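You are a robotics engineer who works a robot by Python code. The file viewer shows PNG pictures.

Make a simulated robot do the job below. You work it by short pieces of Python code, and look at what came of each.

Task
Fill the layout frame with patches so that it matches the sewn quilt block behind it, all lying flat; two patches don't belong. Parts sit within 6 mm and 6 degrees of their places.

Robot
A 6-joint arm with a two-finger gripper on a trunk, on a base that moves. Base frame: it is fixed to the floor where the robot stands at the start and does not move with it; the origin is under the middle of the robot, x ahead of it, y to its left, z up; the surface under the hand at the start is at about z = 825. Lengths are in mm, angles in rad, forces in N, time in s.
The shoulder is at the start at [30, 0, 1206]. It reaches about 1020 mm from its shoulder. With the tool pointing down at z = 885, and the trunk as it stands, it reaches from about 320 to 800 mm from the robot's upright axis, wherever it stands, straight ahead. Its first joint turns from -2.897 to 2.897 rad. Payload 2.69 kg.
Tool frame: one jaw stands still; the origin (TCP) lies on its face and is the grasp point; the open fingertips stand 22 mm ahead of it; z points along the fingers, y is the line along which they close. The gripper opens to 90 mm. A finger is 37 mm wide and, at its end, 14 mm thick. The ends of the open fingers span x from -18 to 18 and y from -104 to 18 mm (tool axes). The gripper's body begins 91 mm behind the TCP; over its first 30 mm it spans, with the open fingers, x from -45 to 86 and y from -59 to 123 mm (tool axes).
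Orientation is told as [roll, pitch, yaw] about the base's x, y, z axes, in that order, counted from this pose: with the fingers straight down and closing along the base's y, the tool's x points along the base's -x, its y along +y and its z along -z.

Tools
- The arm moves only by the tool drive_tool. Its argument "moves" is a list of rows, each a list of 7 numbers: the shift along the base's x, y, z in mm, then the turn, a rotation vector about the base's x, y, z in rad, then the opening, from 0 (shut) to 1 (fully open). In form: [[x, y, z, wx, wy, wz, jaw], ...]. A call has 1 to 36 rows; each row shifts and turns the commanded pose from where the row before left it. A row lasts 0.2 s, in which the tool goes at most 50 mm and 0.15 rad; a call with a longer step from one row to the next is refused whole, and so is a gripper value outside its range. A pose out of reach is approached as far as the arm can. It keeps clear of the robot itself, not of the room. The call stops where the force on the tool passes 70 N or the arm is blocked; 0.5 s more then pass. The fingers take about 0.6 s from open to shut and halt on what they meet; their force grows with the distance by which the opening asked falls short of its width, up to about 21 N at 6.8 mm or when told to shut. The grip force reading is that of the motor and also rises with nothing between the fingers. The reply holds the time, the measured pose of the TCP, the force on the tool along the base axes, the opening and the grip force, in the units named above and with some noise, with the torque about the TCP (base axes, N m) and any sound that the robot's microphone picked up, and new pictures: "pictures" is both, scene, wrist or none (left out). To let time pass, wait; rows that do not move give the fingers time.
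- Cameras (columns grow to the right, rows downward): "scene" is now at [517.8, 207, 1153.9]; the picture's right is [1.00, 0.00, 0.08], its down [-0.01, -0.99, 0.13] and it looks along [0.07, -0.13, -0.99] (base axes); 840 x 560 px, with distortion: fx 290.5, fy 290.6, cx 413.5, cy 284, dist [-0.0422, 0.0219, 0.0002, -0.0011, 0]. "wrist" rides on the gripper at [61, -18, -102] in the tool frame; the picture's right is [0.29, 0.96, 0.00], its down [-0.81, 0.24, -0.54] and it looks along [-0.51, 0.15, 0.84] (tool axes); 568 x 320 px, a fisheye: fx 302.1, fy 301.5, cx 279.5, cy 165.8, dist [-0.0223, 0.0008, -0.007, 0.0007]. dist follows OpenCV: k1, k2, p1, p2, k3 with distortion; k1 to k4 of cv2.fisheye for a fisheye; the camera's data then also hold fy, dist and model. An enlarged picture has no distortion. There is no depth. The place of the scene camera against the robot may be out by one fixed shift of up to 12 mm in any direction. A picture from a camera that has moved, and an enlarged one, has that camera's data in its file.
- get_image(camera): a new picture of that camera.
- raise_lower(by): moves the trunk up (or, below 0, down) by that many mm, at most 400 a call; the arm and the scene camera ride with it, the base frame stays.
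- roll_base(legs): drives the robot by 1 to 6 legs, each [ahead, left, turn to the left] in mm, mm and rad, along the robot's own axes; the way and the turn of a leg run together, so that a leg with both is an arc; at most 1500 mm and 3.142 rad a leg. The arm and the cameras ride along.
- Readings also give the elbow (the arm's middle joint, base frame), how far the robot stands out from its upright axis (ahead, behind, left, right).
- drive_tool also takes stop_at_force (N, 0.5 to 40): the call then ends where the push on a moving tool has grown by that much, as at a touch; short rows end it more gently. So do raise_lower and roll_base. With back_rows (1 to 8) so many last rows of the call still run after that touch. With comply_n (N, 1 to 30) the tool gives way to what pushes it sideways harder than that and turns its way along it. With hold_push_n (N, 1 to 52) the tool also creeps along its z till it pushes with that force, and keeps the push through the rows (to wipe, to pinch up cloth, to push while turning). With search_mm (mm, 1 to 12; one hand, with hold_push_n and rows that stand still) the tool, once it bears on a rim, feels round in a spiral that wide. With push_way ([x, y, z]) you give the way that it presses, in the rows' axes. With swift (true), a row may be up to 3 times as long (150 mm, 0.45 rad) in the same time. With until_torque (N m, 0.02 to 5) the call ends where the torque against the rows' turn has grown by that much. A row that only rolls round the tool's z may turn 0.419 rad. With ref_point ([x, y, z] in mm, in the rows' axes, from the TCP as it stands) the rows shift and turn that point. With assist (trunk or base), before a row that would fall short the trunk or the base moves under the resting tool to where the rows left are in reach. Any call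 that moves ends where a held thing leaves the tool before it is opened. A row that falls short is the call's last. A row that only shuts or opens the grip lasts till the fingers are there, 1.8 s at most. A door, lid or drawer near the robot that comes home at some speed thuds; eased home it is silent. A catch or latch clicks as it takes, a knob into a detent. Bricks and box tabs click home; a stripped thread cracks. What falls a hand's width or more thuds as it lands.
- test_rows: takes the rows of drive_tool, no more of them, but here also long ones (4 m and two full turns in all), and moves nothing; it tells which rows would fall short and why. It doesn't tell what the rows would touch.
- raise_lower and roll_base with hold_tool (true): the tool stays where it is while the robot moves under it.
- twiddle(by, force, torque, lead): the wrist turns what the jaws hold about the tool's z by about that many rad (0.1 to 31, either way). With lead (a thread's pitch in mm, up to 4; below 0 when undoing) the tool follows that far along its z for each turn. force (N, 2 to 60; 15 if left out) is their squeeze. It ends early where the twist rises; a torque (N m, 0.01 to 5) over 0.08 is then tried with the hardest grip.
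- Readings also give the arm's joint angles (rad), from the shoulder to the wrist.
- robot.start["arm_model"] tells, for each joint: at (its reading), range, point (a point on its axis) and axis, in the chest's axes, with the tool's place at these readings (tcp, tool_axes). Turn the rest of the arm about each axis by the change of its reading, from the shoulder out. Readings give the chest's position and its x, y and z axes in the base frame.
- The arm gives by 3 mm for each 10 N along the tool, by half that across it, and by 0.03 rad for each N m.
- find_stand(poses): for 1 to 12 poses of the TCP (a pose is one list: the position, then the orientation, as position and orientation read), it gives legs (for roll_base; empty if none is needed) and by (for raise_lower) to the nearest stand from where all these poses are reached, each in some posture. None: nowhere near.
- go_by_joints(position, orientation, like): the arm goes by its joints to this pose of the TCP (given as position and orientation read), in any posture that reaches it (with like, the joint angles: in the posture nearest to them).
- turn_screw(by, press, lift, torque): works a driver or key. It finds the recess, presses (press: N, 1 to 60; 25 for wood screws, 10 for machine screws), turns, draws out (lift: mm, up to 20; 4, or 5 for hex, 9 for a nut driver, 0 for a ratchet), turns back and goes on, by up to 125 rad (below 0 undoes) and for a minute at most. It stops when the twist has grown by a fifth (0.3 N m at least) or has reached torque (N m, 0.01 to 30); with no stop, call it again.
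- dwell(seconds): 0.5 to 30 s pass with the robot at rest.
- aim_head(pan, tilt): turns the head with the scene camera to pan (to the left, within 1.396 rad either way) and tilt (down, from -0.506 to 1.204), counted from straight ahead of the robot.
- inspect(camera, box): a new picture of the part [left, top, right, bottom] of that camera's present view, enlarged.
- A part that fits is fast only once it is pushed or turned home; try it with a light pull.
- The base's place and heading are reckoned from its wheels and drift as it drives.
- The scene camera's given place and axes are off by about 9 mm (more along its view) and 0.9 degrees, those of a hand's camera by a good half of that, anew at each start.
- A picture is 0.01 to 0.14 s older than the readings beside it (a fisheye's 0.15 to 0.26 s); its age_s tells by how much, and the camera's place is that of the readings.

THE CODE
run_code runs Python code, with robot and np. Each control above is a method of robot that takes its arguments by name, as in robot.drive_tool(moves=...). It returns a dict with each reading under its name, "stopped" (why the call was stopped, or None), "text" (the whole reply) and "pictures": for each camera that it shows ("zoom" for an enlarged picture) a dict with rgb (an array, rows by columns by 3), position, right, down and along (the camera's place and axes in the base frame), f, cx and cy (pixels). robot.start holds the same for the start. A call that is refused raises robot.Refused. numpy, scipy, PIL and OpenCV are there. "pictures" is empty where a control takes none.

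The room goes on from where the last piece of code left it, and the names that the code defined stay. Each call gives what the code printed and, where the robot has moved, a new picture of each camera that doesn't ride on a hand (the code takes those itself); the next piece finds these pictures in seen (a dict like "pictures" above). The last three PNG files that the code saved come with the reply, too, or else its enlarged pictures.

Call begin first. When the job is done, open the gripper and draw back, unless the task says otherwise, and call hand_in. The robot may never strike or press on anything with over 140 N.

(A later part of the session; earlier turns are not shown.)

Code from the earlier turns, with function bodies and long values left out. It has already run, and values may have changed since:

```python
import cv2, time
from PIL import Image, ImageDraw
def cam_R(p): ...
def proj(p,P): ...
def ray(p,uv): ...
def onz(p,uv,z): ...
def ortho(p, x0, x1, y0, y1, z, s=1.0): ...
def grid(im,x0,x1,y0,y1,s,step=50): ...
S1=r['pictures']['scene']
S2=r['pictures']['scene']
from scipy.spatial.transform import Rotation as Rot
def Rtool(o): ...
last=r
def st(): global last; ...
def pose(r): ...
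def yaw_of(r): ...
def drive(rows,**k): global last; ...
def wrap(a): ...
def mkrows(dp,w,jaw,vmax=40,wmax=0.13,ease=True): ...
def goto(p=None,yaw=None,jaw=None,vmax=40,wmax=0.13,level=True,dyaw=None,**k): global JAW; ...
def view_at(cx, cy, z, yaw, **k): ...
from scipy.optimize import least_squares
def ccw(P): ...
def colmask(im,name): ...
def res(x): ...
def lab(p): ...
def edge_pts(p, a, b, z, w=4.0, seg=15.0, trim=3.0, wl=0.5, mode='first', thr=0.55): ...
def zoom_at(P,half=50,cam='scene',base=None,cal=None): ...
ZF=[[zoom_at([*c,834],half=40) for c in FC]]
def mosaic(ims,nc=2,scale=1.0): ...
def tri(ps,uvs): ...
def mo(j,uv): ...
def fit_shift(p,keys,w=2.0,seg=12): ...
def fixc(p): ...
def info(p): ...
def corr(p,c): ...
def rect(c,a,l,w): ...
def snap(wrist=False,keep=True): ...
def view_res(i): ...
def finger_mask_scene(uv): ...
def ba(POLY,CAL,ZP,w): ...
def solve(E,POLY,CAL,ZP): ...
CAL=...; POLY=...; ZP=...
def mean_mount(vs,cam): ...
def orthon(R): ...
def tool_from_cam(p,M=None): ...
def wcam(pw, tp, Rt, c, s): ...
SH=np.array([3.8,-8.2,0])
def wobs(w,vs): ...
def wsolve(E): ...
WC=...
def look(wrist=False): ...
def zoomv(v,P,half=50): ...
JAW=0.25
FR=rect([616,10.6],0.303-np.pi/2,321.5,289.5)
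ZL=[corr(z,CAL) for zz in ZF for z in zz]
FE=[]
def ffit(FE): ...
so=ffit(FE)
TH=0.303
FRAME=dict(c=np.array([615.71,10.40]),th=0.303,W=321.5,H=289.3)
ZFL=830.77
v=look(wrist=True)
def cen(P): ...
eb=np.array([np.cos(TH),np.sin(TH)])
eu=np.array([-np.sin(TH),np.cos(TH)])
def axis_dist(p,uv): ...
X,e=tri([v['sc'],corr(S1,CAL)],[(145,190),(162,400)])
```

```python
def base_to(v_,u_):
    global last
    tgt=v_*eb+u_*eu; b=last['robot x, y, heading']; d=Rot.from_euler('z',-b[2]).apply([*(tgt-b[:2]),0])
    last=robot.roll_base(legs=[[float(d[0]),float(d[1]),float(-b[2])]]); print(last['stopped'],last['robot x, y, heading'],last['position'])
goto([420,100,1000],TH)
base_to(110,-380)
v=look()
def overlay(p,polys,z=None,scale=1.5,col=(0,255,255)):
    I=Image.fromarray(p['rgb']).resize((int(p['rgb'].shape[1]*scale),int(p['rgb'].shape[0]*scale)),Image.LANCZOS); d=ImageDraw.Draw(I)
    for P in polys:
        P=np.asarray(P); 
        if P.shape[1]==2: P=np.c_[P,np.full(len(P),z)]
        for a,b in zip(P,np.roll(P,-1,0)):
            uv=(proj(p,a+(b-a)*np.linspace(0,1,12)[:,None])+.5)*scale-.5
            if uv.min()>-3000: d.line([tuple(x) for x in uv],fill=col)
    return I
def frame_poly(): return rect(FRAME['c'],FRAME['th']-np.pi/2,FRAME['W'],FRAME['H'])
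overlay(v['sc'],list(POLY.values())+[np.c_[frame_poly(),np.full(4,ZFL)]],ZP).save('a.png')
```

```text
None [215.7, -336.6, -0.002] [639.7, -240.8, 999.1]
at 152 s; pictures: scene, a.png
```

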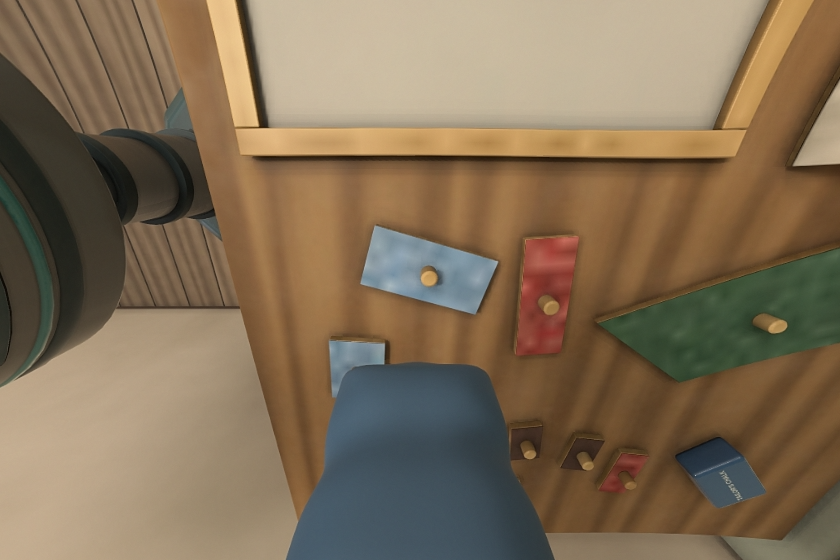

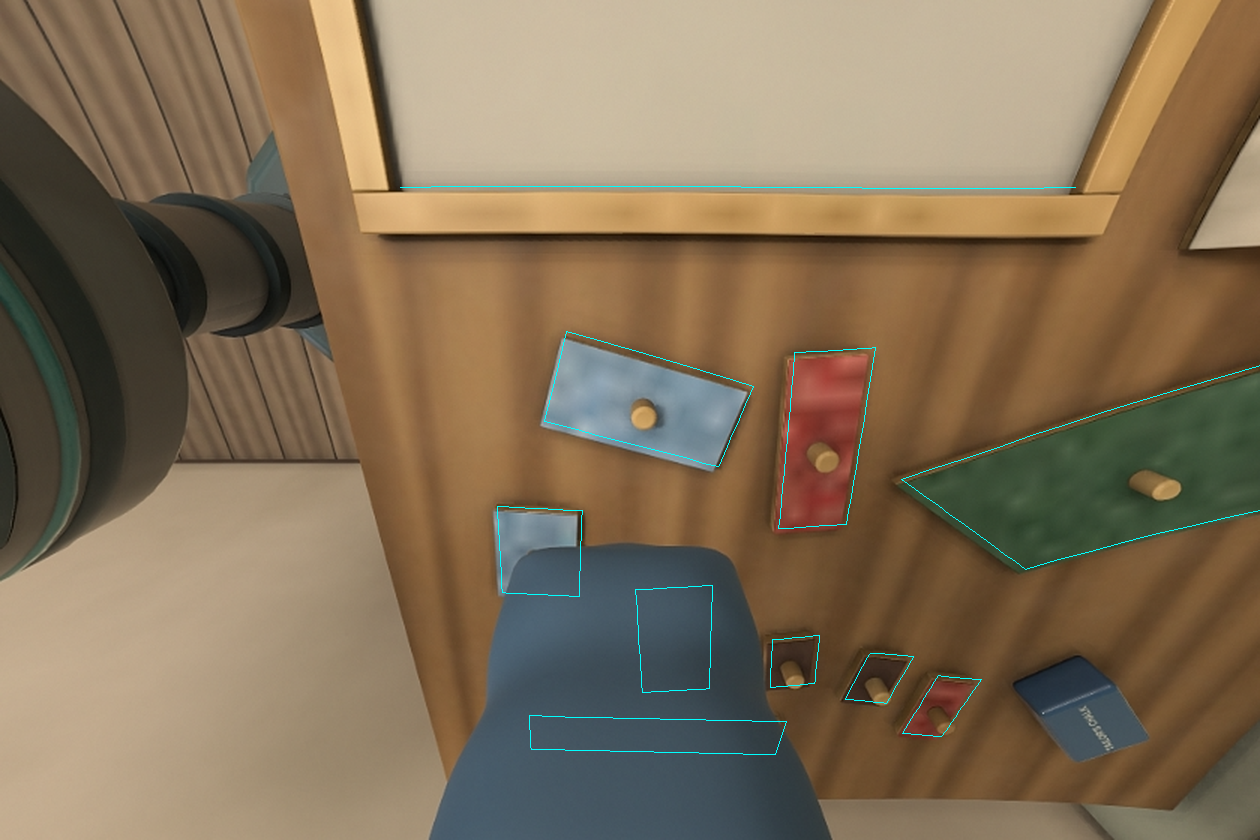

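```python
def R2(a): return np.array([[np.cos(a),-np.sin(a)],[np.sin(a),np.cos(a)]])
def rc(a0,a1,b0,b1): return np.array([(a0,b0),(a1,b0),(a1,b1),(a0,b1)],float)
LAY=dict(redD2=rc(0,40,0,104),teal=rc(40,88,0,104),redD1=rc(88,128,0,104),creamS=rc(0,128,104,144),redL2=rc(128,320,0,40),redL1=rc(128,320,104,144),
 redS1=rc(128,160,40,104),yel1=rc(160,208,40,104),redS2=rc(208,240,40,104),yel2=rc(240,288,40,104),redS3=rc(288,320,40,104),
 creamT=np.array([(0,144),(128,144),(64,240.)]),green=np.array([(128,144),(320,144),(256,240),(64,240.)]),
 blueB=rc(0,96,240,288),brown2=rc(96,128,240,288),blueA=rc(128,224,240,288),brown1=rc(224,256,240,288),blueC=rc(256,320,240,288))
TL_=np.array([(0,144),(64,240),(0,240.)]); TR_=np.array([(320,144),(320,240),(256,240.)])
def inset(P,d):
    n=len(P); out=[]
    for i in range(n):
        t0=P[i]-P[i-1]; t1=P[(i+1)%n]-P[i]; t0=t0/np.linalg.norm(t0); t1=t1/np.linalg.norm(t1)
        n0=np.array([-t0[1],t0[0]]); n1=np.array([-t1[1],t1[0]]); out.append(P[i]+np.linalg.solve(np.array([n0,n1]),[d,d]))
    return np.array(out)
def match(T,P):
    best=None
    for s_ in range(len(P)):
        Q=np.roll(P,s_,0); a=T-T.mean(0); b=Q-Q.mean(0)
        th=np.arctan2((a[:,0]*b[:,1]-a[:,1]*b[:,0]).sum(),(a*b).sum()); t=Q.mean(0)-R2(th)@T.mean(0)
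        e=np.sqrt(np.mean(np.sum((T@R2(th).T+t-Q)**2,1)))
        if best is None or e<best[0]-1e-6: best=(e,np.array([*t,th]))
    return best
for k in ('blueT1','blueT2'):
    eL=match(TL_-cen(TL_),POLY[k])[0]; eR=match(TR_-cen(TR_),POLY[k])[0]; LAY[k]=TL_ if eL<eR else TR_; print(k,'left' if eL<eR else 'right',eL,eR)
LAY['purple']=rc(0,48,0,104); LAY['greenX']=rc(0,48,0,64)
PT={}
for k,L in LAY.items():
    T=inset(L,0.27)-cen(L); e,ps=match(T,POLY[k]); PT[k]=dict(T=T,pose=ps,z=ZP,where='table',sym=len(T)==4)
    print(k,round(e,2),ps.round(2),'turn needed',round(wrap(TH-np.pi/2-ps[2]),2))
def wp(k,ps=None):
    ps=PT[k]['pose'] if ps is None else ps
    return PT[k]['T']@R2(ps[2]).T+ps[:2]
def box(x0,x1,y0,y1,z0,z1): return np.array([(x,y,z) for x in (x0,x1) for y in (y0,y1) for z in (z0,z1)],float)
FB=[box(-20,20,-1,15,-2,23),box(-21,21,-1,22,-30,0)]
def occl(p,v,gw=None,knobs=(),extra=()):
    h,w=p['rgb'].shape[:2]; m=np.zeros((h,w),np.uint8); gw=last['grip_width'] if gw is None else gw
    hs=[b@v['Rt'].T+v['tp'] for b in FB]
    hs.append(np.r_[box(-20,20,-gw-20,-gw+1,5,23),box(-22,22,-gw*0.5-50,-gw*0.5-12,-30,-28)]@v['Rt'].T+v['tp'])
    for c in knobs: hs.append(np.array([(c[0]+8.3*np.cos(a),c[1]+8.3*np.sin(a),c[2]+z) for a in np.arange(0,6.28,0.5) for z in (0,13.5)]))
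    hs+=list(extra)
    for H in hs:
        Q=(H-p['position'])@cam_R(p).T
        if (Q[:,2]<3).all(): continue
        if p.get('model')=='fisheye': uv=proj(p,H); uv=uv[uv[:,0]>-9000]
        else:
            Q[:,2]=np.maximum(Q[:,2],3); uv=Q[:,:2]/Q[:,2:]*p['f']+[p['cx'],p['cy']]
            if p.get('model')=='radial':
                u2=proj(p,H); ok=u2[:,0]>-9000; uv[ok]=u2[ok]
        if len(uv)<3: continue
        cv2.fillConvexPoly(m,cv2.convexHull(np.clip(uv,-20000,20000).astype(np.int32)),1)
    return m
def all_knobs(skip=None): return [(*d['pose'][:2],d['z']) for k,d in PT.items() if k!=skip and d['where']!='hand']
def collect(P,z,p,m,w,seg=12,trim=3,mode='first',edges=None,wl=0.5,gmin=1.0):
    out=[]; h,wd=m.shape
    for e in (range(len(P)) if edges is None else edges):
        a=P[e]; b=P[(e+1)%len(P)]; t=(b-a)/np.linalg.norm(b-a); n=np.array([t[1],-t[0]])
        for q,g in edge_pts(p,a,b,z,w=w,seg=seg,trim=trim,mode=mode,wl=wl):
            ch=proj(p,[[*(q+t*i*seg/2+n*j*w),z] for i in (-1,0,1) for j in (-1,0,1)]).round().astype(int)
            if g<gmin or m[np.clip(ch[:,1],0,h-1),np.clip(ch[:,0],0,wd-1)].any(): continue
            out.append((e,q,n,float((q-a)@n)))
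    return out
def solve2d(ob,c,prior=0.002,fs=0.15):
    Am=np.array([[n[0],n[1],((q-c)[0]*n[1]-(q-c)[1]*n[0])/50] for e,q,n,d in ob]); b=np.array([o[3] for o in ob])
    so=least_squares(lambda x:np.r_[Am@x-b,x*prior],np.zeros(3),loss='soft_l1',f_scale=fs)
    so=least_squares(lambda x:np.r_[Am@x-b,x*prior],so.x,loss='cauchy',f_scale=fs)
    r_=so.fun[:-3]; inl=np.abs(r_)<3*fs
    cov=np.linalg.inv(Am[inl].T@Am[inl]+np.eye(3)*1e-4)
    return so.x/[1,1,50],r_,np.sqrt(np.diag(cov))
def move_map(c,dx):
    for d in PT.values():
        if d['where']!='hand': d['pose']=np.r_[R2(dx[2])@(d['pose'][:2]-c)+c+dx[:2],d['pose'][2]+dx[2]]
    FRAME['c']=R2(dx[2])@(FRAME['c']-c)+c+dx[:2]; FRAME['th']+=dx[2]
def relocate(v,ws=(7,3,1.5),rmax=260,keys=None):
    p=v['sc']; lab(p); c=p['position'][:2]
    for w in ws:
        m=occl(p,v,knobs=all_knobs()); ob=[]
        for k,d in PT.items():
            if keys and k not in keys: continue
            if d['where']!='hand' and np.linalg.norm(d['pose'][:2]-c)<rmax and not k.startswith('brown'): ob+=collect(wp(k),d['z'],p,m,w,seg=15,trim=4)
        dx,r_,sg=solve2d(ob,c); move_map(c,dx); print('reloc',len(ob),dx.round(4),np.median(np.abs(r_)).round(3))
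relocate(v)
m=occl(v['sc'],v,knobs=all_knobs())
q=dict(v['sc']); q['rgb']=(q['rgb']*(1-0.35*m[...,None])).astype(np.uint8)
overlay(q,[wp(k) for k in PT]+[np.c_[frame_poly(),np.full(4,ZFL)]],ZP).save('a.png')
```

```text
blueT1 left 0.17426648205873352 14.610597754694313
blueT2 right 14.56779957835023 0.5942090538664813
redD2 0.12 [ 753.8  -242.5    -2.77] turn needed 1.5
teal 0.06 [553.98 389.25  -2.85] turn needed 1.58
redD1 0.24 [858.33 460.04  -2.91] turn needed 1.64
creamS 0.09 [788.13 416.99  -1.38] turn needed 0.11
redL2 0.38 [ 750.24 -499.17   -2.89] turn needed 1.63
redL1 0.07 [673.14 434.07  -1.29] turn needed 0.03
redS1 0.07 [707.23 281.82  -2.76] turn needed 1.5
yel1 0.09 [612.01 567.16  -1.04] turn needed -0.22
redS2 0.17 [346.38 496.57  -1.53] turn needed 0.26
yel2 0.13 [442.81 420.17   3.  ] turn needed 2.02
redS3 0.63 [ 941.27 -409.69   -2.98] turn needed 1.71
creamT 0.12 [467.47 286.13  -1.32] turn needed 0.05
green 0.49 [ 934.89 -203.72   -2.45] turn needed 1.18
blueB 0.04 [ 656.72 -247.36   -3.13] turn needed 1.86
brown2 0.27 [ 814.12 -396.65   -2.73] turn needed 1.46
blueA 0.2 [ 728.43 -401.58   -1.2 ] turn needed -0.06
brown1 0.63 [ 880.15 -395.04   -2.99] turn needed 1.72
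blueC 0.05 [ 626.54 -355.28   -1.33] turn needed 0.07
blueT1 0.49 [7.5825e+02 5.7739e+02 4.0000e-01] turn needed -1.67
blueT2 0.07 [5.2965e+02 5.4193e+02 5.1000e-01] turn needed -1.78
purple 0.06 [603.98 277.26  -2.79] turn needed 1.52
greenX 0.13 [844.99 324.11  -1.28] turn needed 0.01
reloc 35 [-1.5765 -3.3411 -0.0035] 0.028
reloc 37 [-0.0162  0.0081  0.    ] 0.029
reloc 37 [ 0.0031  0.0002 -0.    ] 0.028
at 152 s; pictures: a.png
```

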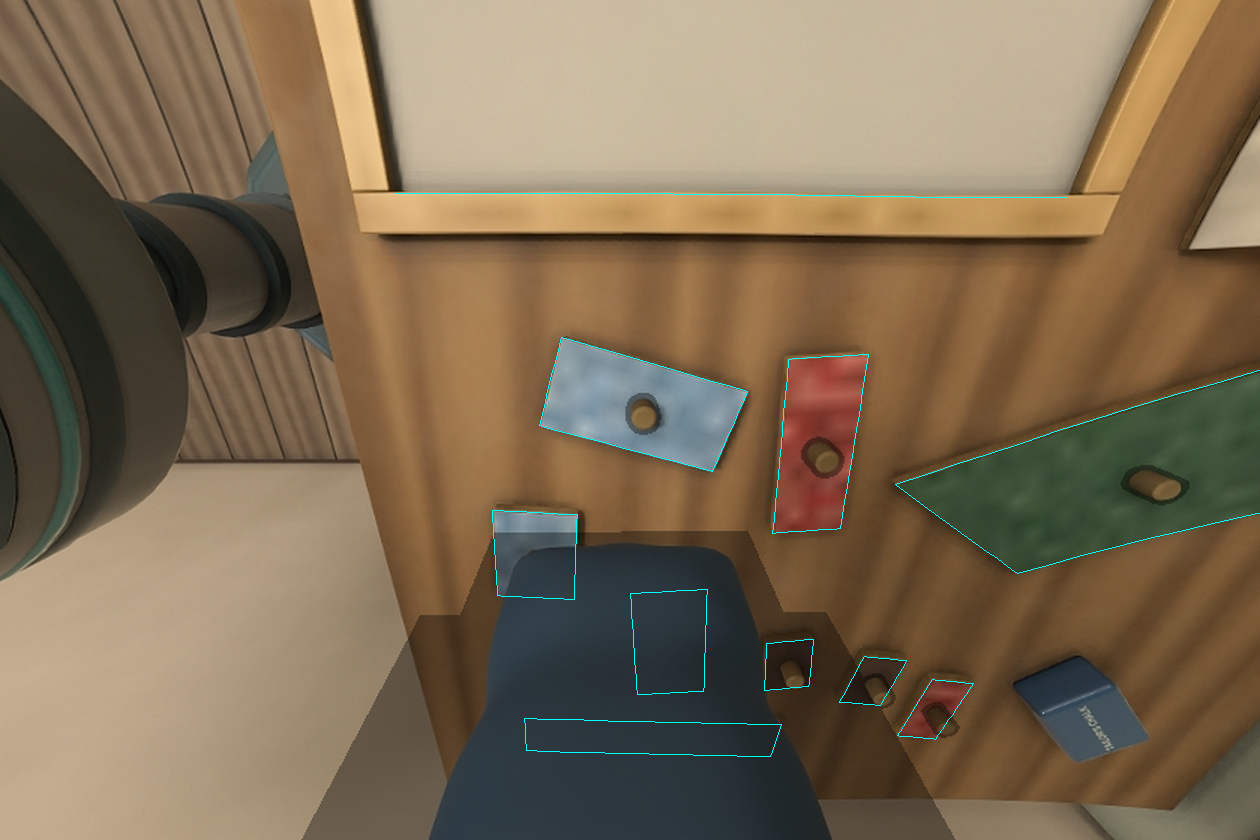

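```python
FB=[box(-18.7,18.7,-1,9,12,22.7),box(-18.7,18.7,-1,14.5,-2,12),box(-19,19,-1,19,-30,-2)]
V=v
def lk(wrist=False):
    global V
    V=look(wrist); return V
def step(dp,w=(0,0,0),vmax=40,wmax=0.13,**k):
    rows=mkrows(dp,w,JAW,vmax,wmax)
    while rows:
        drive(rows[:36],**k); rows=rows[36:]
        if last['stopped']: break
    return last
def err_to(tp,R):
    return np.asarray(tp)-V['tp'],Rot.from_matrix(R@V['Rt'].T).as_rotvec()
def servo(tp,R,tol=0.4,atol=0.004,n=4,vmax=40,verbose=False,gain=1.0):
    if np.isscalar(R): R=Rtool([0,0,R])
    for i in range(n):
        dp,w=err_to(tp,R)
        if verbose: print('  servo',dp.round(2),w.round(4))
        if np.linalg.norm(dp)<tol and np.linalg.norm(w)<atol: break
        g=1.0 if np.linalg.norm(dp)>3 else gain
        step(dp*g,w*g,vmax); lk()
        if last['stopped']: break
    dp,w=err_to(tp,R)
    if verbose: print('  servo end',dp.round(2),w.round(4))
    return dp,w
def travel(tp,yaw,vmax=40):
    # yaw is taken without wrapping, so that the wrist stays near its middle
    y0=V['rpy'][2]; dp=np.asarray(tp)-V['tp']
    e=Rot.from_matrix(Rtool([0,0,y0])@V['Rt'].T).as_rotvec()
    if np.linalg.norm(e)>0.004: drive([[0,0,0,e[0],e[1],0,JAW]])
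    step(dp,[0,0,yaw-y0],vmax); lk()
def measure(k,v=None,ws=(3,1.5),zoom=False,upd=True,seg=10,quiet=False):
    v=v or V; d=PT[k]; ps=d['pose'].copy(); pics=[v['sc']]; lab(v['sc'])
    if zoom:
        uv=proj(v['sc'],np.c_[wp(k),np.full(len(d['T']),d['z'])]); lo=np.maximum(uv.min(0)-15,0); hi=np.minimum(uv.max(0)+15,[840,560])
        z=robot.inspect(camera='scene',box=[int(lo[0]),int(lo[1]),int(hi[0]),int(hi[1])])['pictures']['zoom']; fixc(z); lab(z); pics=[corr(z,CAL)]
    for w in ws:
        ob=[]
        for p in pics: ob+=collect(wp(k,ps),d['z'],p,occl(p,v,knobs=all_knobs(k)+[(*ps[:2],d['z'])]),w,seg=seg)
        if len(ob)<4: print('too few edges',k); return None
        dx,r_,sg=solve2d(ob,ps[:2]); ps=ps+dx
    if not quiet: print('measure',k,len(ob),'edges',sorted({o[0] for o in ob}),'moved',(ps-d['pose']).round(3),'res',np.median(np.abs(r_)).round(3),'out',int((np.abs(r_)>0.45).sum()),'sg',sg.round(2))
    if upd: d['pose']=ps
    return pics[0]
def tool_y(yaw): return np.array([-np.sin(yaw),np.cos(yaw)])
def pick_yaw(k,place_yaw,pref=None):
    d=PT[k]; turn=wrap(FRAME['th']-np.pi/2-d['pose'][2]); opts=[(wrap(place_yaw-turn),0)]
    if d['sym']: opts.append((wrap(place_yaw-turn+np.pi),1))
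    pref=place_yaw if pref is None else pref
    y,f=min(opts,key=lambda o:abs(wrap(o[0]-pref)))
    if f: d['pose'][2]=wrap(d['pose'][2]+np.pi)
    return y
KR=7.0
k='blueC'; yw=pick_yaw(k,FRAME['th']); print(yw)
c=PT[k]['pose'][:2]
travel([*(c-tool_y(yw)*50),ZP+22+55],yw)
pz=measure(k,zoom=True)
overlay(pz,[wp(k)],ZP,1).save('a.png')
c=PT[k]['pose'][:2]
servo([*(c+tool_y(yw)*(KR+3)),ZP+22+20],yw,verbose=True)
servo([*(c+tool_y(yw)*(KR+3)),ZP+22+2],yw,verbose=True,vmax=10)
z=robot.inspect(camera='wrist',box=[190,50,370,200])['pictures']['zoom']; Image.fromarray(z['rgb']).save('w.png')
```

```text
0.23274487285353995
measure blueC 20 edges [0, 1, 2, 3] moved [ 0.132  0.084 -0.   ] res 0.089 out 0 sg [0.29 0.35 0.76]
  servo [-14.6   59.47 -33.18] [ 0.0001 -0.0009 -0.0003]
  servo [ 0.11 -1.11  0.3 ] [ 0.0005 -0.001  -0.0002]
  servo [-0.1   0.19  0.4 ] [ 0.0005 -0.0009 -0.0002]
  servo [ 1.1  -0.21 -0.5 ] [ 0.0005 -0.0009 -0.0002]
  servo end [-0.75  0.6  -0.39] [-0.0014  0.0065 -0.0002]
  servo [ -0.75   0.6  -18.39] [-0.0014  0.0065 -0.0002]
  servo [ 0.73 -0.41 -1.46] [ 0.0005 -0.0034 -0.0001]
  servo [ 0.33 -0.1   0.13] [ 0.0006 -0.0033 -0.    ]
  servo end [ 0.33 -0.1   0.13] [ 0.0006 -0.0033 -0.    ]
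at 162 s; pictures: scene, a.png, w.png
```

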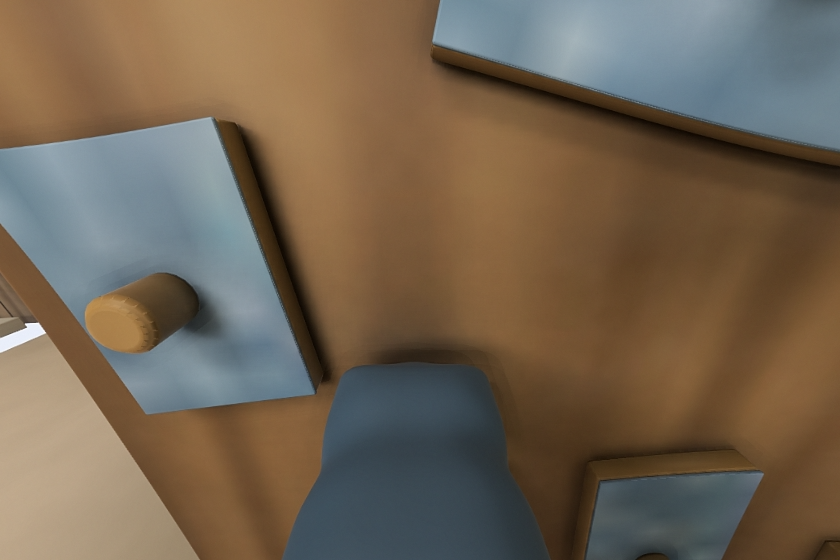

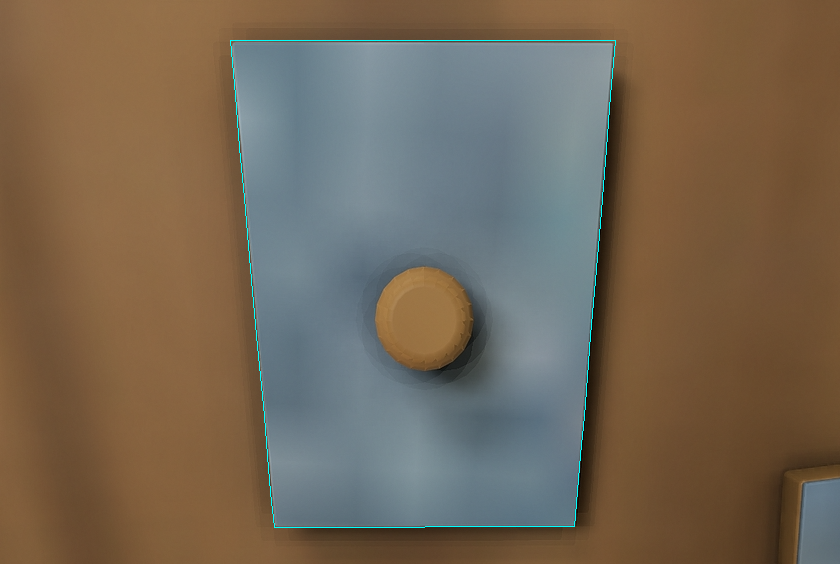

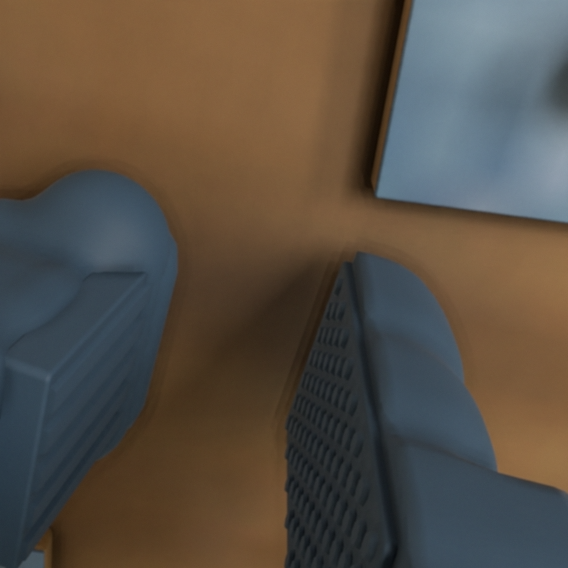

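```python
print(last['position'],last['orientation'],V['tp'],V['rpy'],c,PT['blueC']['pose'])
print(info(V['scene']))
overlay(V['sc'],[wp(k) for k in PT],ZP).save('a.png')
```

```text
[623.9, -355.6, 850.8] [0.0, 0.003, 0.232] [ 621.82832571 -348.71978099  856.91014344] [1.99516348e-04 3.33450559e-03 2.32770122e-01] [ 624.46525069 -358.55477915] [ 624.46525069 -358.55477915   -1.33806196]
{'position': [608.5, -288.7, 898.7], 'right': [0.973, 0.2306, -0.0041], 'down': [0.2141, -0.8967, 0.3875], 'along': [0.0857, -0.3779, -0.9219], 'f': 290.5, 'cx': 413.0, 'cy': 283.5, 'fy': 290.6, 'dist': [-0.0422, 0.0219, 0.0002, -0.0011, 0.0], 'model': 'radial', 'age_s': 0.122}
at 162 s; pictures: a.png
```

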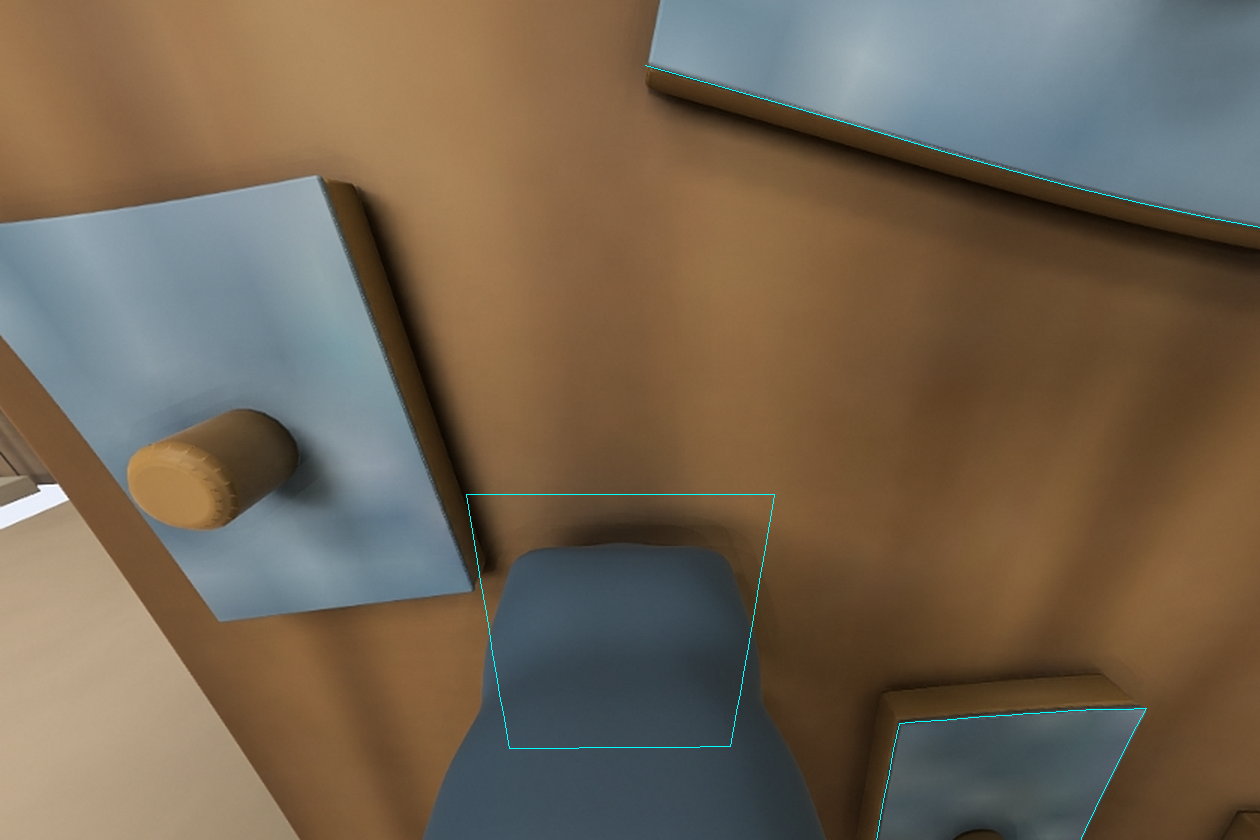

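```python
HIST=[]
def lk(wrist=False):
    global V
    V=look(wrist); V['force']=np.array(last['mean force']); V['gw']=last['grip_width']; V['t']=last['time']; HIST.append(V)
    if len(HIST)>60: HIST.pop(0)
    return V
LOG=[]
def drive(rows,**k):
    global last
    last=robot.drive_tool(moves=[[float(a) for a in x] for x in rows],**k); LOG.append(last['text'])
    if last['stopped'] and 'as was asked' not in last['stopped']: print('STOPPED:',last['stopped'])
    for kk in last:
        if 'sound' in kk or 'heard' in kk: print('SOUND',last[kk])
    return last
p=V['sc']
cs=onz(p,np.array([(320,176),(472,590),(220,620)])/1.5,ZP)[:,:2]; print(cs,np.linalg.norm(cs[0]-cs[1]),np.linalg.norm(cs[1]-cs[2]))
cc=(cs[0]+cs[2])/2; d=cs[1]-cs[0]
old=PT['blueC']['pose'].copy()
PT['blueC']['pose']=np.array([*cc,np.arctan2(d[1],d[0])]); measure('blueC'); print(old,PT['blueC']['pose'])
for h in (10,12,14,16,20): print(h,(onz(p,np.array((172,489))/1.5,ZP+h)[0,:2]-PT['blueC']['pose'][:2]).round(2))
step([0,0,120],vmax=25); lk(); print(LOG[-1])
overlay(V['sc'],[wp(k) for k in PT],ZP).save('a.png')
```

```text
[[ 573.36444362 -293.81898707]
 [ 596.82880857 -352.18151616]
 [ 553.46106992 -369.79296164]] 62.90279186552544 46.80730463461254
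measure blueC 14 edges [0, 1, 2, 3] moved [-0.409 -0.221  0.012] res 0.065 out 0 sg [0.38 0.38 0.93]
[ 624.46525069 -358.55477915   -1.33806196] [ 563.00417198 -332.02732211   -1.17615367]
10 [-2.98 -1.85]
12 [-0.92 -0.1 ]
14 [1.14 1.65]
16 [3.19 3.4 ]
20 [7.31 6.89]
time: 163.8
position: [624.8, -354.5, 971.7]
orientation: [0.002, -0.006, 0.232]
ft_force: [-0.8, 0.5, 1.0]
ft_torque: [-0.03, 0.01, -0.03]
grip_width: 22.9
grasp_force: 0.1
joint angles: [0.04, 0.456, 0.0, 2.36, 0.007, 0.319, -0.281]
elbow: [465.4, -346.2, 1555.4]
joints allow a turn about the tool's z of: [3.316, -2.618]
trunk travel left (down, up): [-275.0, 265.0]
robot x, y, heading: [215.6, -336.4, -0.002]
stands out: [453.0, 270.0, 270.0, 270.0]
chest position: [221.5, -339.7, 1206.9]
chest axes: [[1.0, -0.0027, -0.0025], [0.0027, 1.0, 0.0001], [0.0025, -0.0001, 1.0]]
head pan, tilt: [0.002, 0.398]
at 164 s; pictures: scene, a.png
```

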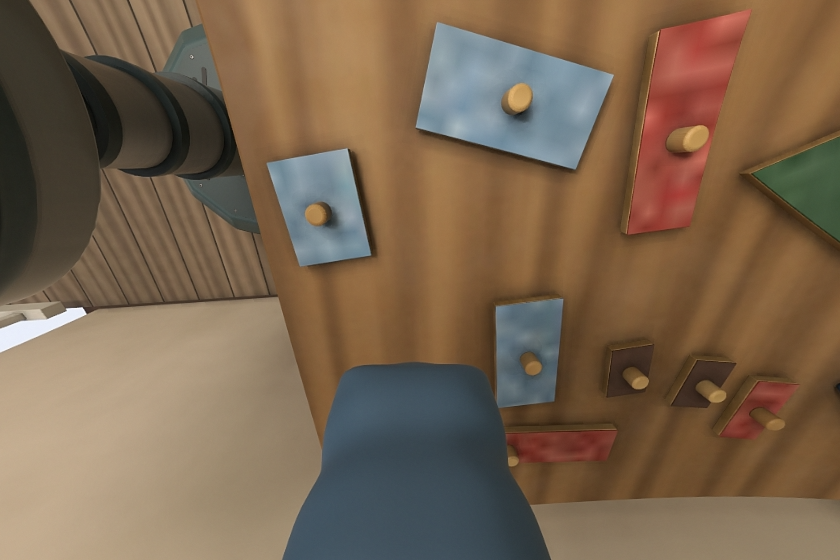

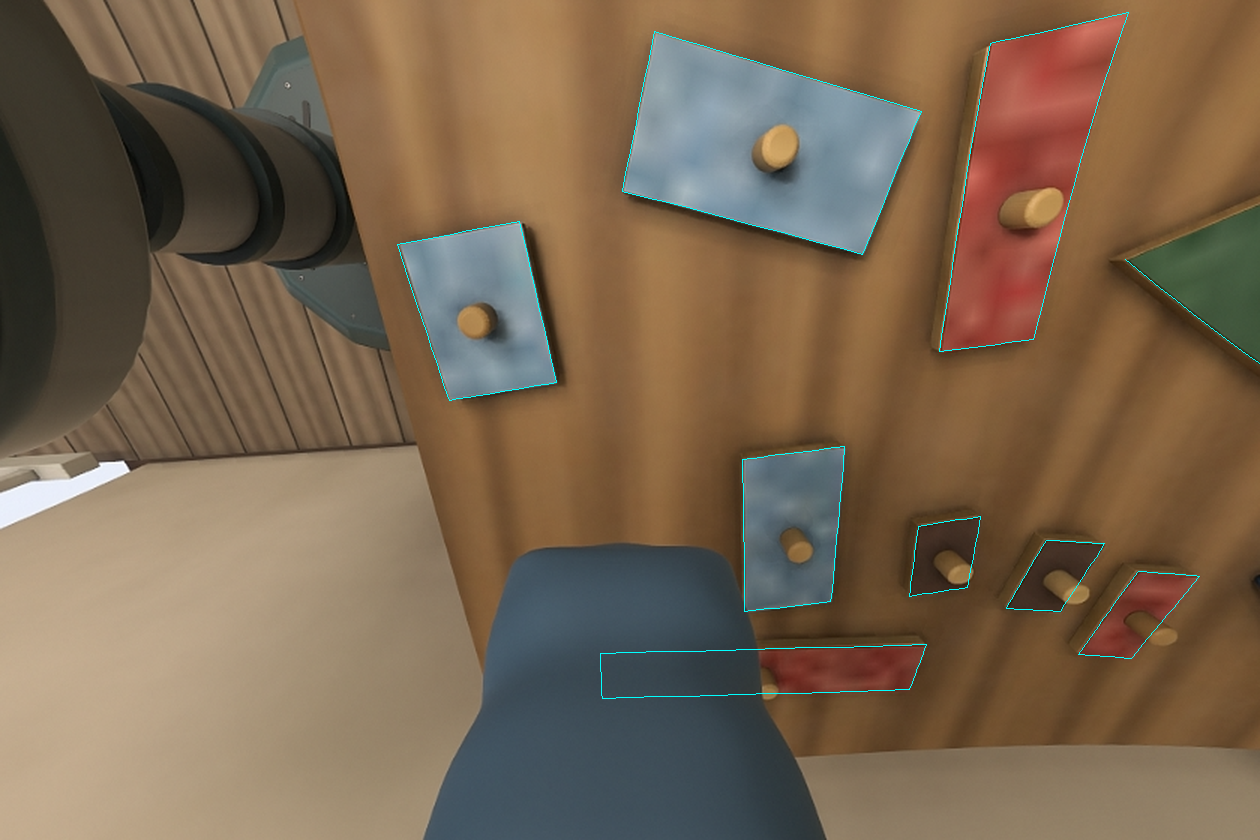

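```python
KR=6.0
k='blueC'; measure(k); yw=pick_yaw(k,FRAME['th']); print(yw)
c=PT[k]['pose'][:2].copy()
travel([*(c+tool_y(yw)*(KR+4)),ZP+22+70],yw,vmax=20)
ims=[]
for h in (45,30,18):
    dp,w=err_to([*(c+tool_y(yw)*(KR+4)),ZP+22+h],Rtool([0,0,yw])); step(dp,w,vmax=6); lk(True); print(h,err_to([*(c+tool_y(yw)*(KR+4)),ZP+22+h],Rtool([0,0,yw])),V['force'])
    ims.append(np.array(overlay(V['wc'],[wp(k)],ZP,1.5))); ims.append(np.array(overlay(V['sc'],[wp(k)],ZP,0.857)))
mosaic(ims,2,0.9).save('a.png')
```

```text
measure blueC 20 edges [0, 1, 2, 3] moved [ 0.247  0.172 -0.006] res 0.047 out 0 sg [0.3  0.35 0.76]
0.38823086380126437
45 (array([-1.97071101, -1.71244239, -0.84768145]), array([ 0.00045392, -0.0023713 ,  0.00052391])) [-0.09 -0.39  0.09]
30 (array([ 1.36910911, -0.91044949,  0.18625317]), array([-0.00141787,  0.00474664,  0.00016026])) [-0.15 -0.32  0.09]
18 (array([-0.02827334,  0.77799317,  0.04200146]), array([-0.00021029, -0.00423324,  0.00137826])) [ 0.09 -0.09 -0.15]
at 173 s; pictures: scene, a.png
```

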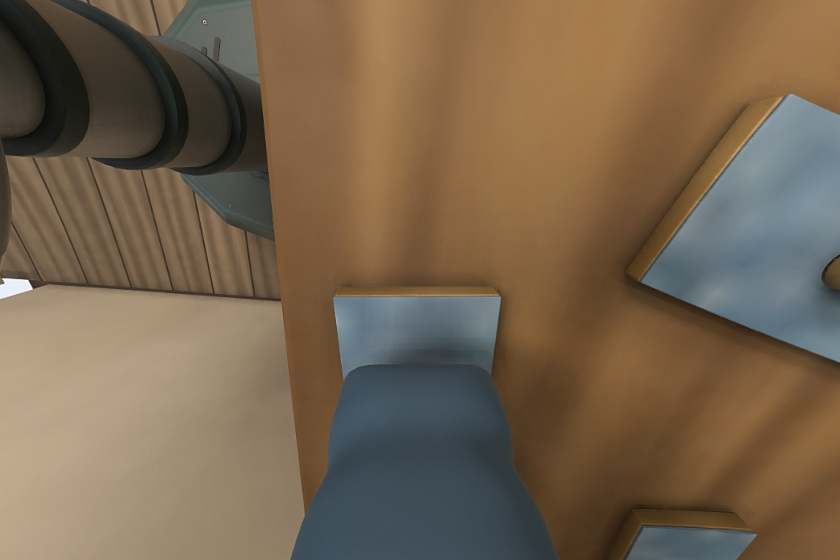

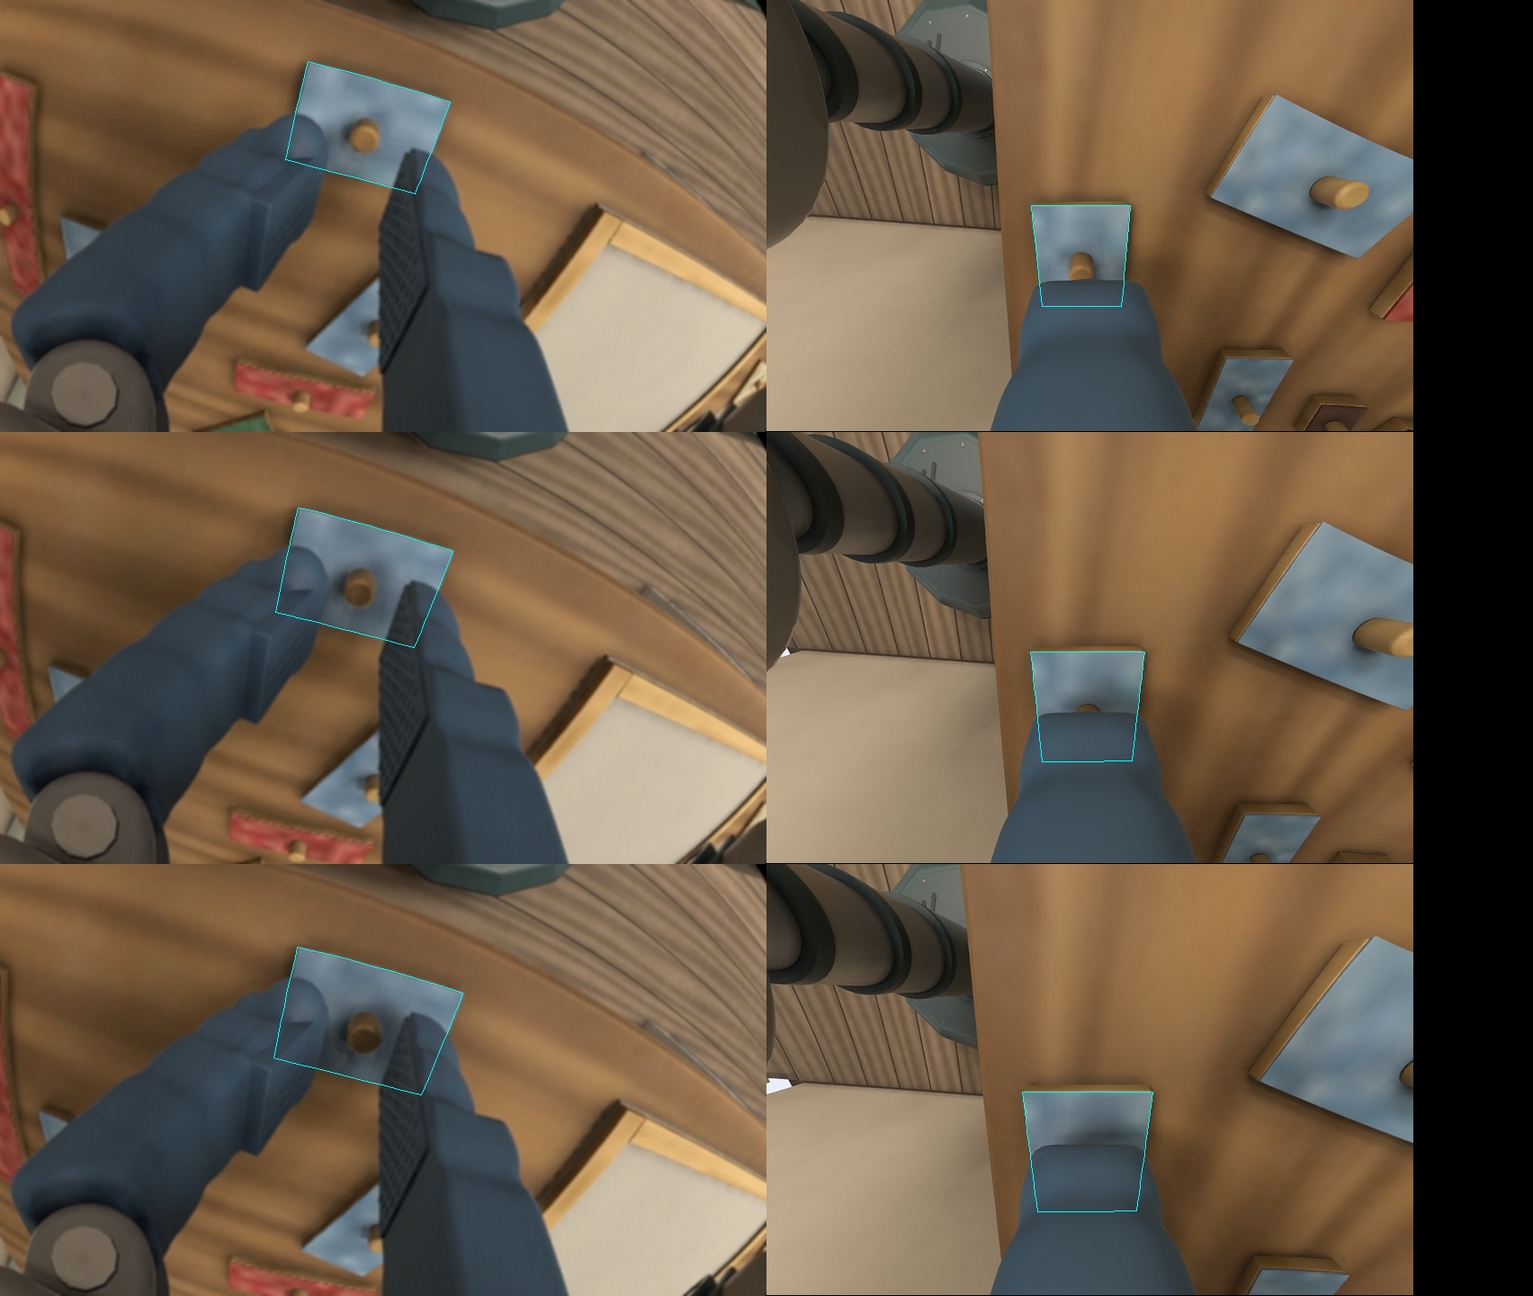

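```python
def wzoom(box=(190,50,370,200),v=None):
    v=v or V
    z=robot.inspect(camera='wrist',box=list(box))['pictures']['zoom']; fixc(z); lab(z)
    return wcam(z,v['tp_raw'],v['Rt'],WC,SH)
tgt=[*(c+tool_y(yw)*(KR+3.5)),ZP+22+2]
dp,w=err_to(tgt,Rtool([0,0,yw])); step(dp,w,vmax=3,stop_at_force=3); print(last['stopped']); lk(True); print(err_to(tgt,Rtool([0,0,yw])),V['force'])
z=wzoom()
def circ(c,r,z): return np.array([(c[0]+r*np.cos(a),c[1]+r*np.sin(a),z) for a in np.arange(0,6.28,0.2)])
pad=np.array([(-18,0,22),(18,0,22),(18,0,-10),(-18,0,-10)])@V['Rt'].T+V['tp']
overlay(z,[wp(k),circ(c,6,ZP),circ(c,6,ZP+12.5),pad],ZP,1.8).save('w.png')
```

```text
None
(array([-1.03110525,  1.42491491,  0.43331839]), array([-2.38279741e-07, -4.41270071e-03,  1.36863881e-03])) [ 0.07 -0.16 -0.08]
at 175 s; pictures: scene, w.png
```

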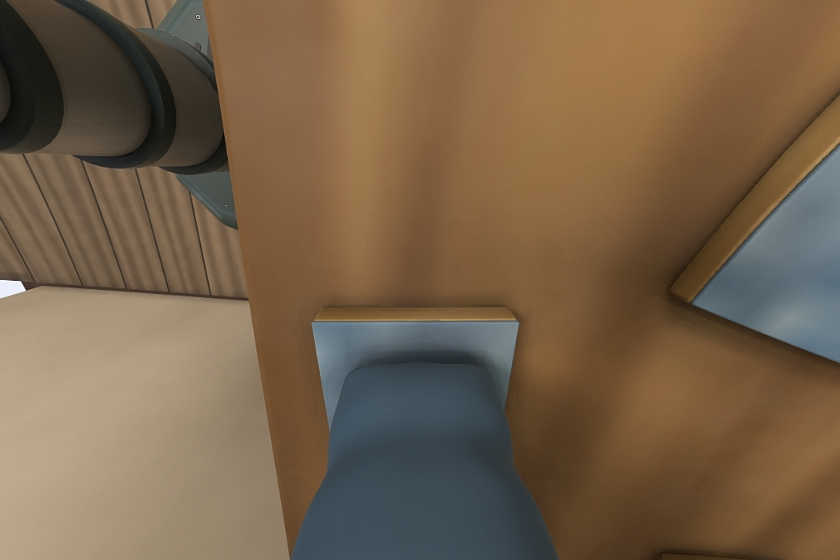

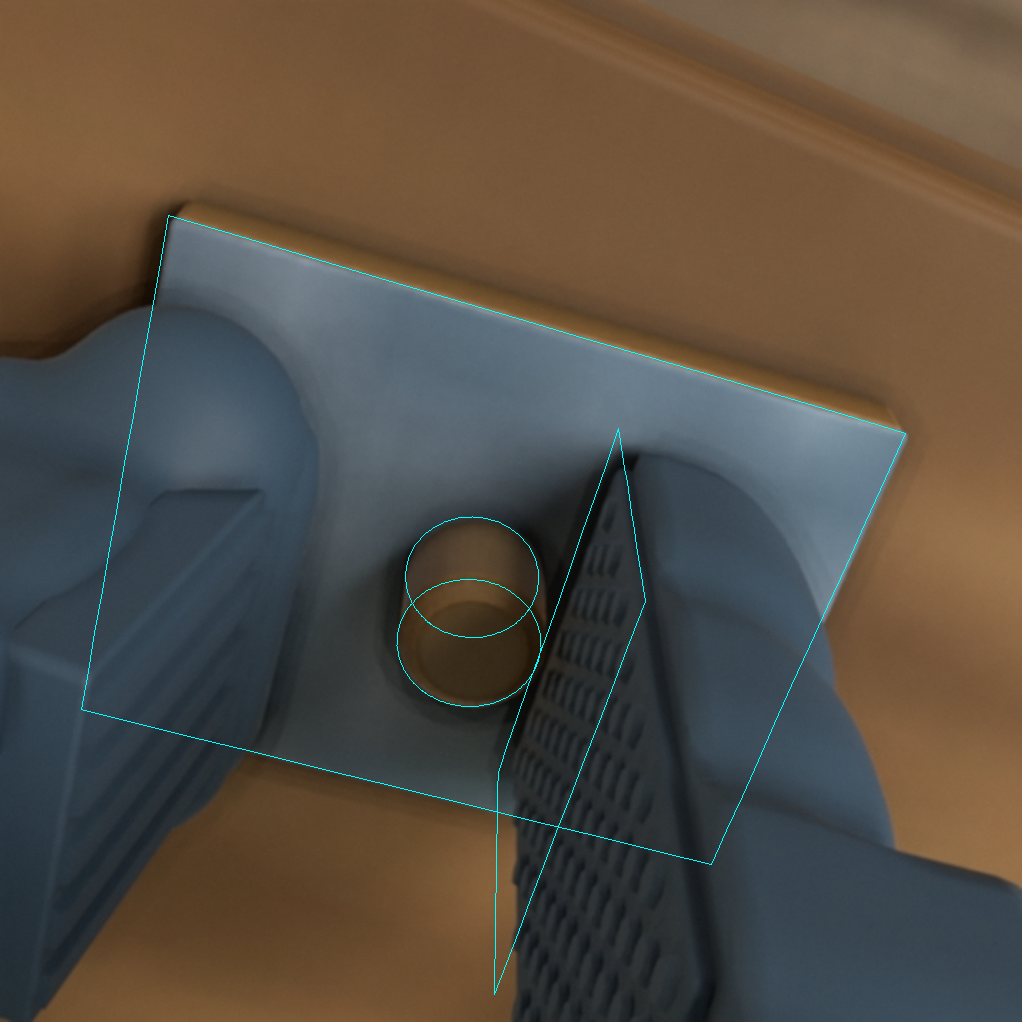

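```python
ty=tool_y(yw)
step([*(-ty*1.5),0]); lk(); print(V['Rt'].T@(np.r_[c,ZP]-V['tp']))
drive([[0,0,0,0,0,0,j] for j in (0.2,0.16,0.12,0.06,0.0,0.0)]); JAW=0.0; lk(True); print(last['grip_width'],last['grasp_force'],V['force'],V['tp'])
z1=wzoom()
Vg=V
step([0,0,15],vmax=5); lk(True); print(last['grip_width'],last['grasp_force'],V['force'],V['tp'])
z2=wzoom()
Pl=(np.c_[wp(k),np.full(4,ZP)]-Vg['tp'])@Vg['Rt']
mosaic([np.array(overlay(z1,[wp(k)],ZP,1.3)),np.array(overlay(z2,[Pl@V['Rt'].T+V['tp']],ZP,1.3))]).save('w.png')
```

```text
[ 1.06135573 -6.98328926 23.06595177]
8.6 5.5 [-0.23 -0.09  0.59] [ 560.67078405 -325.22165683  856.38938975]
STOPPED: stopped in row 3: the held thing left the tool; the commanded pose is now the measured one
0.3 16.1 [-0.26  0.14 -0.02] [ 561.26694815 -325.22287589  860.18893119]
at 185 s; pictures: scene, w.png
```

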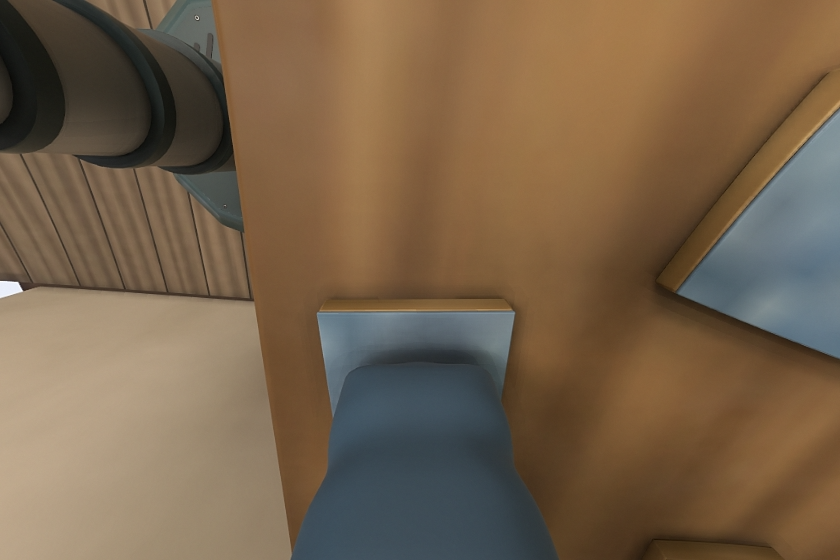

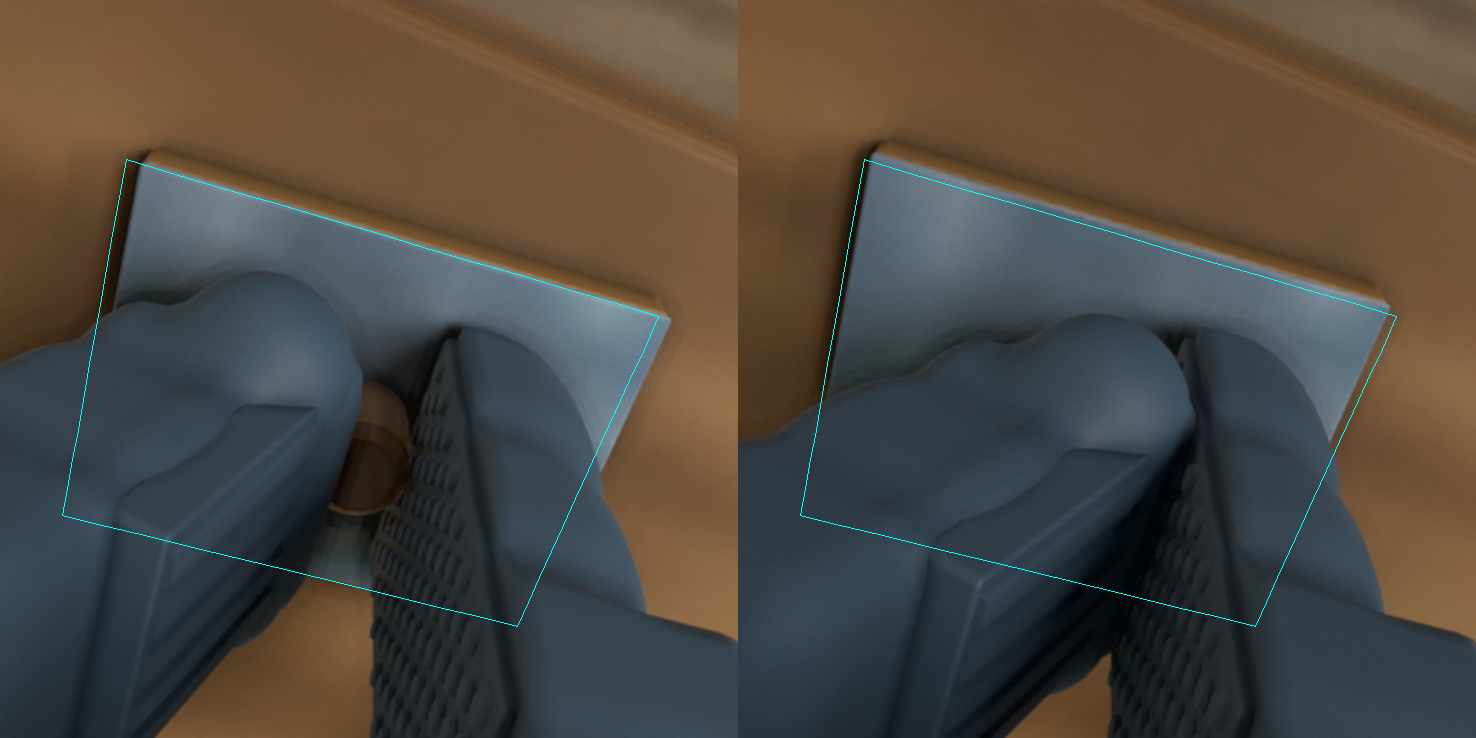

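```python
JAW=0.25; drive([[0,0,0,0,0,0,JAW]]); step([0,0,60],vmax=15); lk()
travel([620,-60,930],FRAME['th'])
ims=[]; JZ={}
for j in (1.0,0.7,0.45,0.25,0.13,0.0):
    JAW=j; drive([[0,0,0,0,0,0,j]]); lk(True)
    JZ[j]=(last['grip_width'],V)
    # side view on the plane x=+14 of the tool
    ys=np.arange(-120,30,0.25); zs=np.arange(-75,40,0.25); Y,Z=np.meshgrid(ys,zs)
    P=np.stack([np.full_like(Y,16),Y,Z],-1)@V['Rt'].T+V['tp']
    uv=proj(V['wc'],P).astype(np.float32); im=cv2.remap(V['wc']['rgb'],uv[...,0],uv[...,1],cv2.INTER_CUBIC)
    I=Image.fromarray(im); d=ImageDraw.Draw(I,'RGBA')
    for y in range(-120,30,10): d.line([((y+120)*4,0),((y+120)*4,460)],fill=(255,255,0,70)); d.text(((y+120)*4+1,0),str(y),fill=(255,255,0,255))
    for z in range(-70,40,10): d.line([(0,(z+75)*4),(600,(z+75)*4)],fill=(255,255,0,70)); d.text((0,(z+75)*4),str(z),fill=(255,255,0,255))
    d.text((500,440),str(last['grip_width']))
    ims.append(np.array(I))
mosaic(ims,2,1.15).save('a.png')
```

```text
at 198 s; pictures: scene, a.png
```

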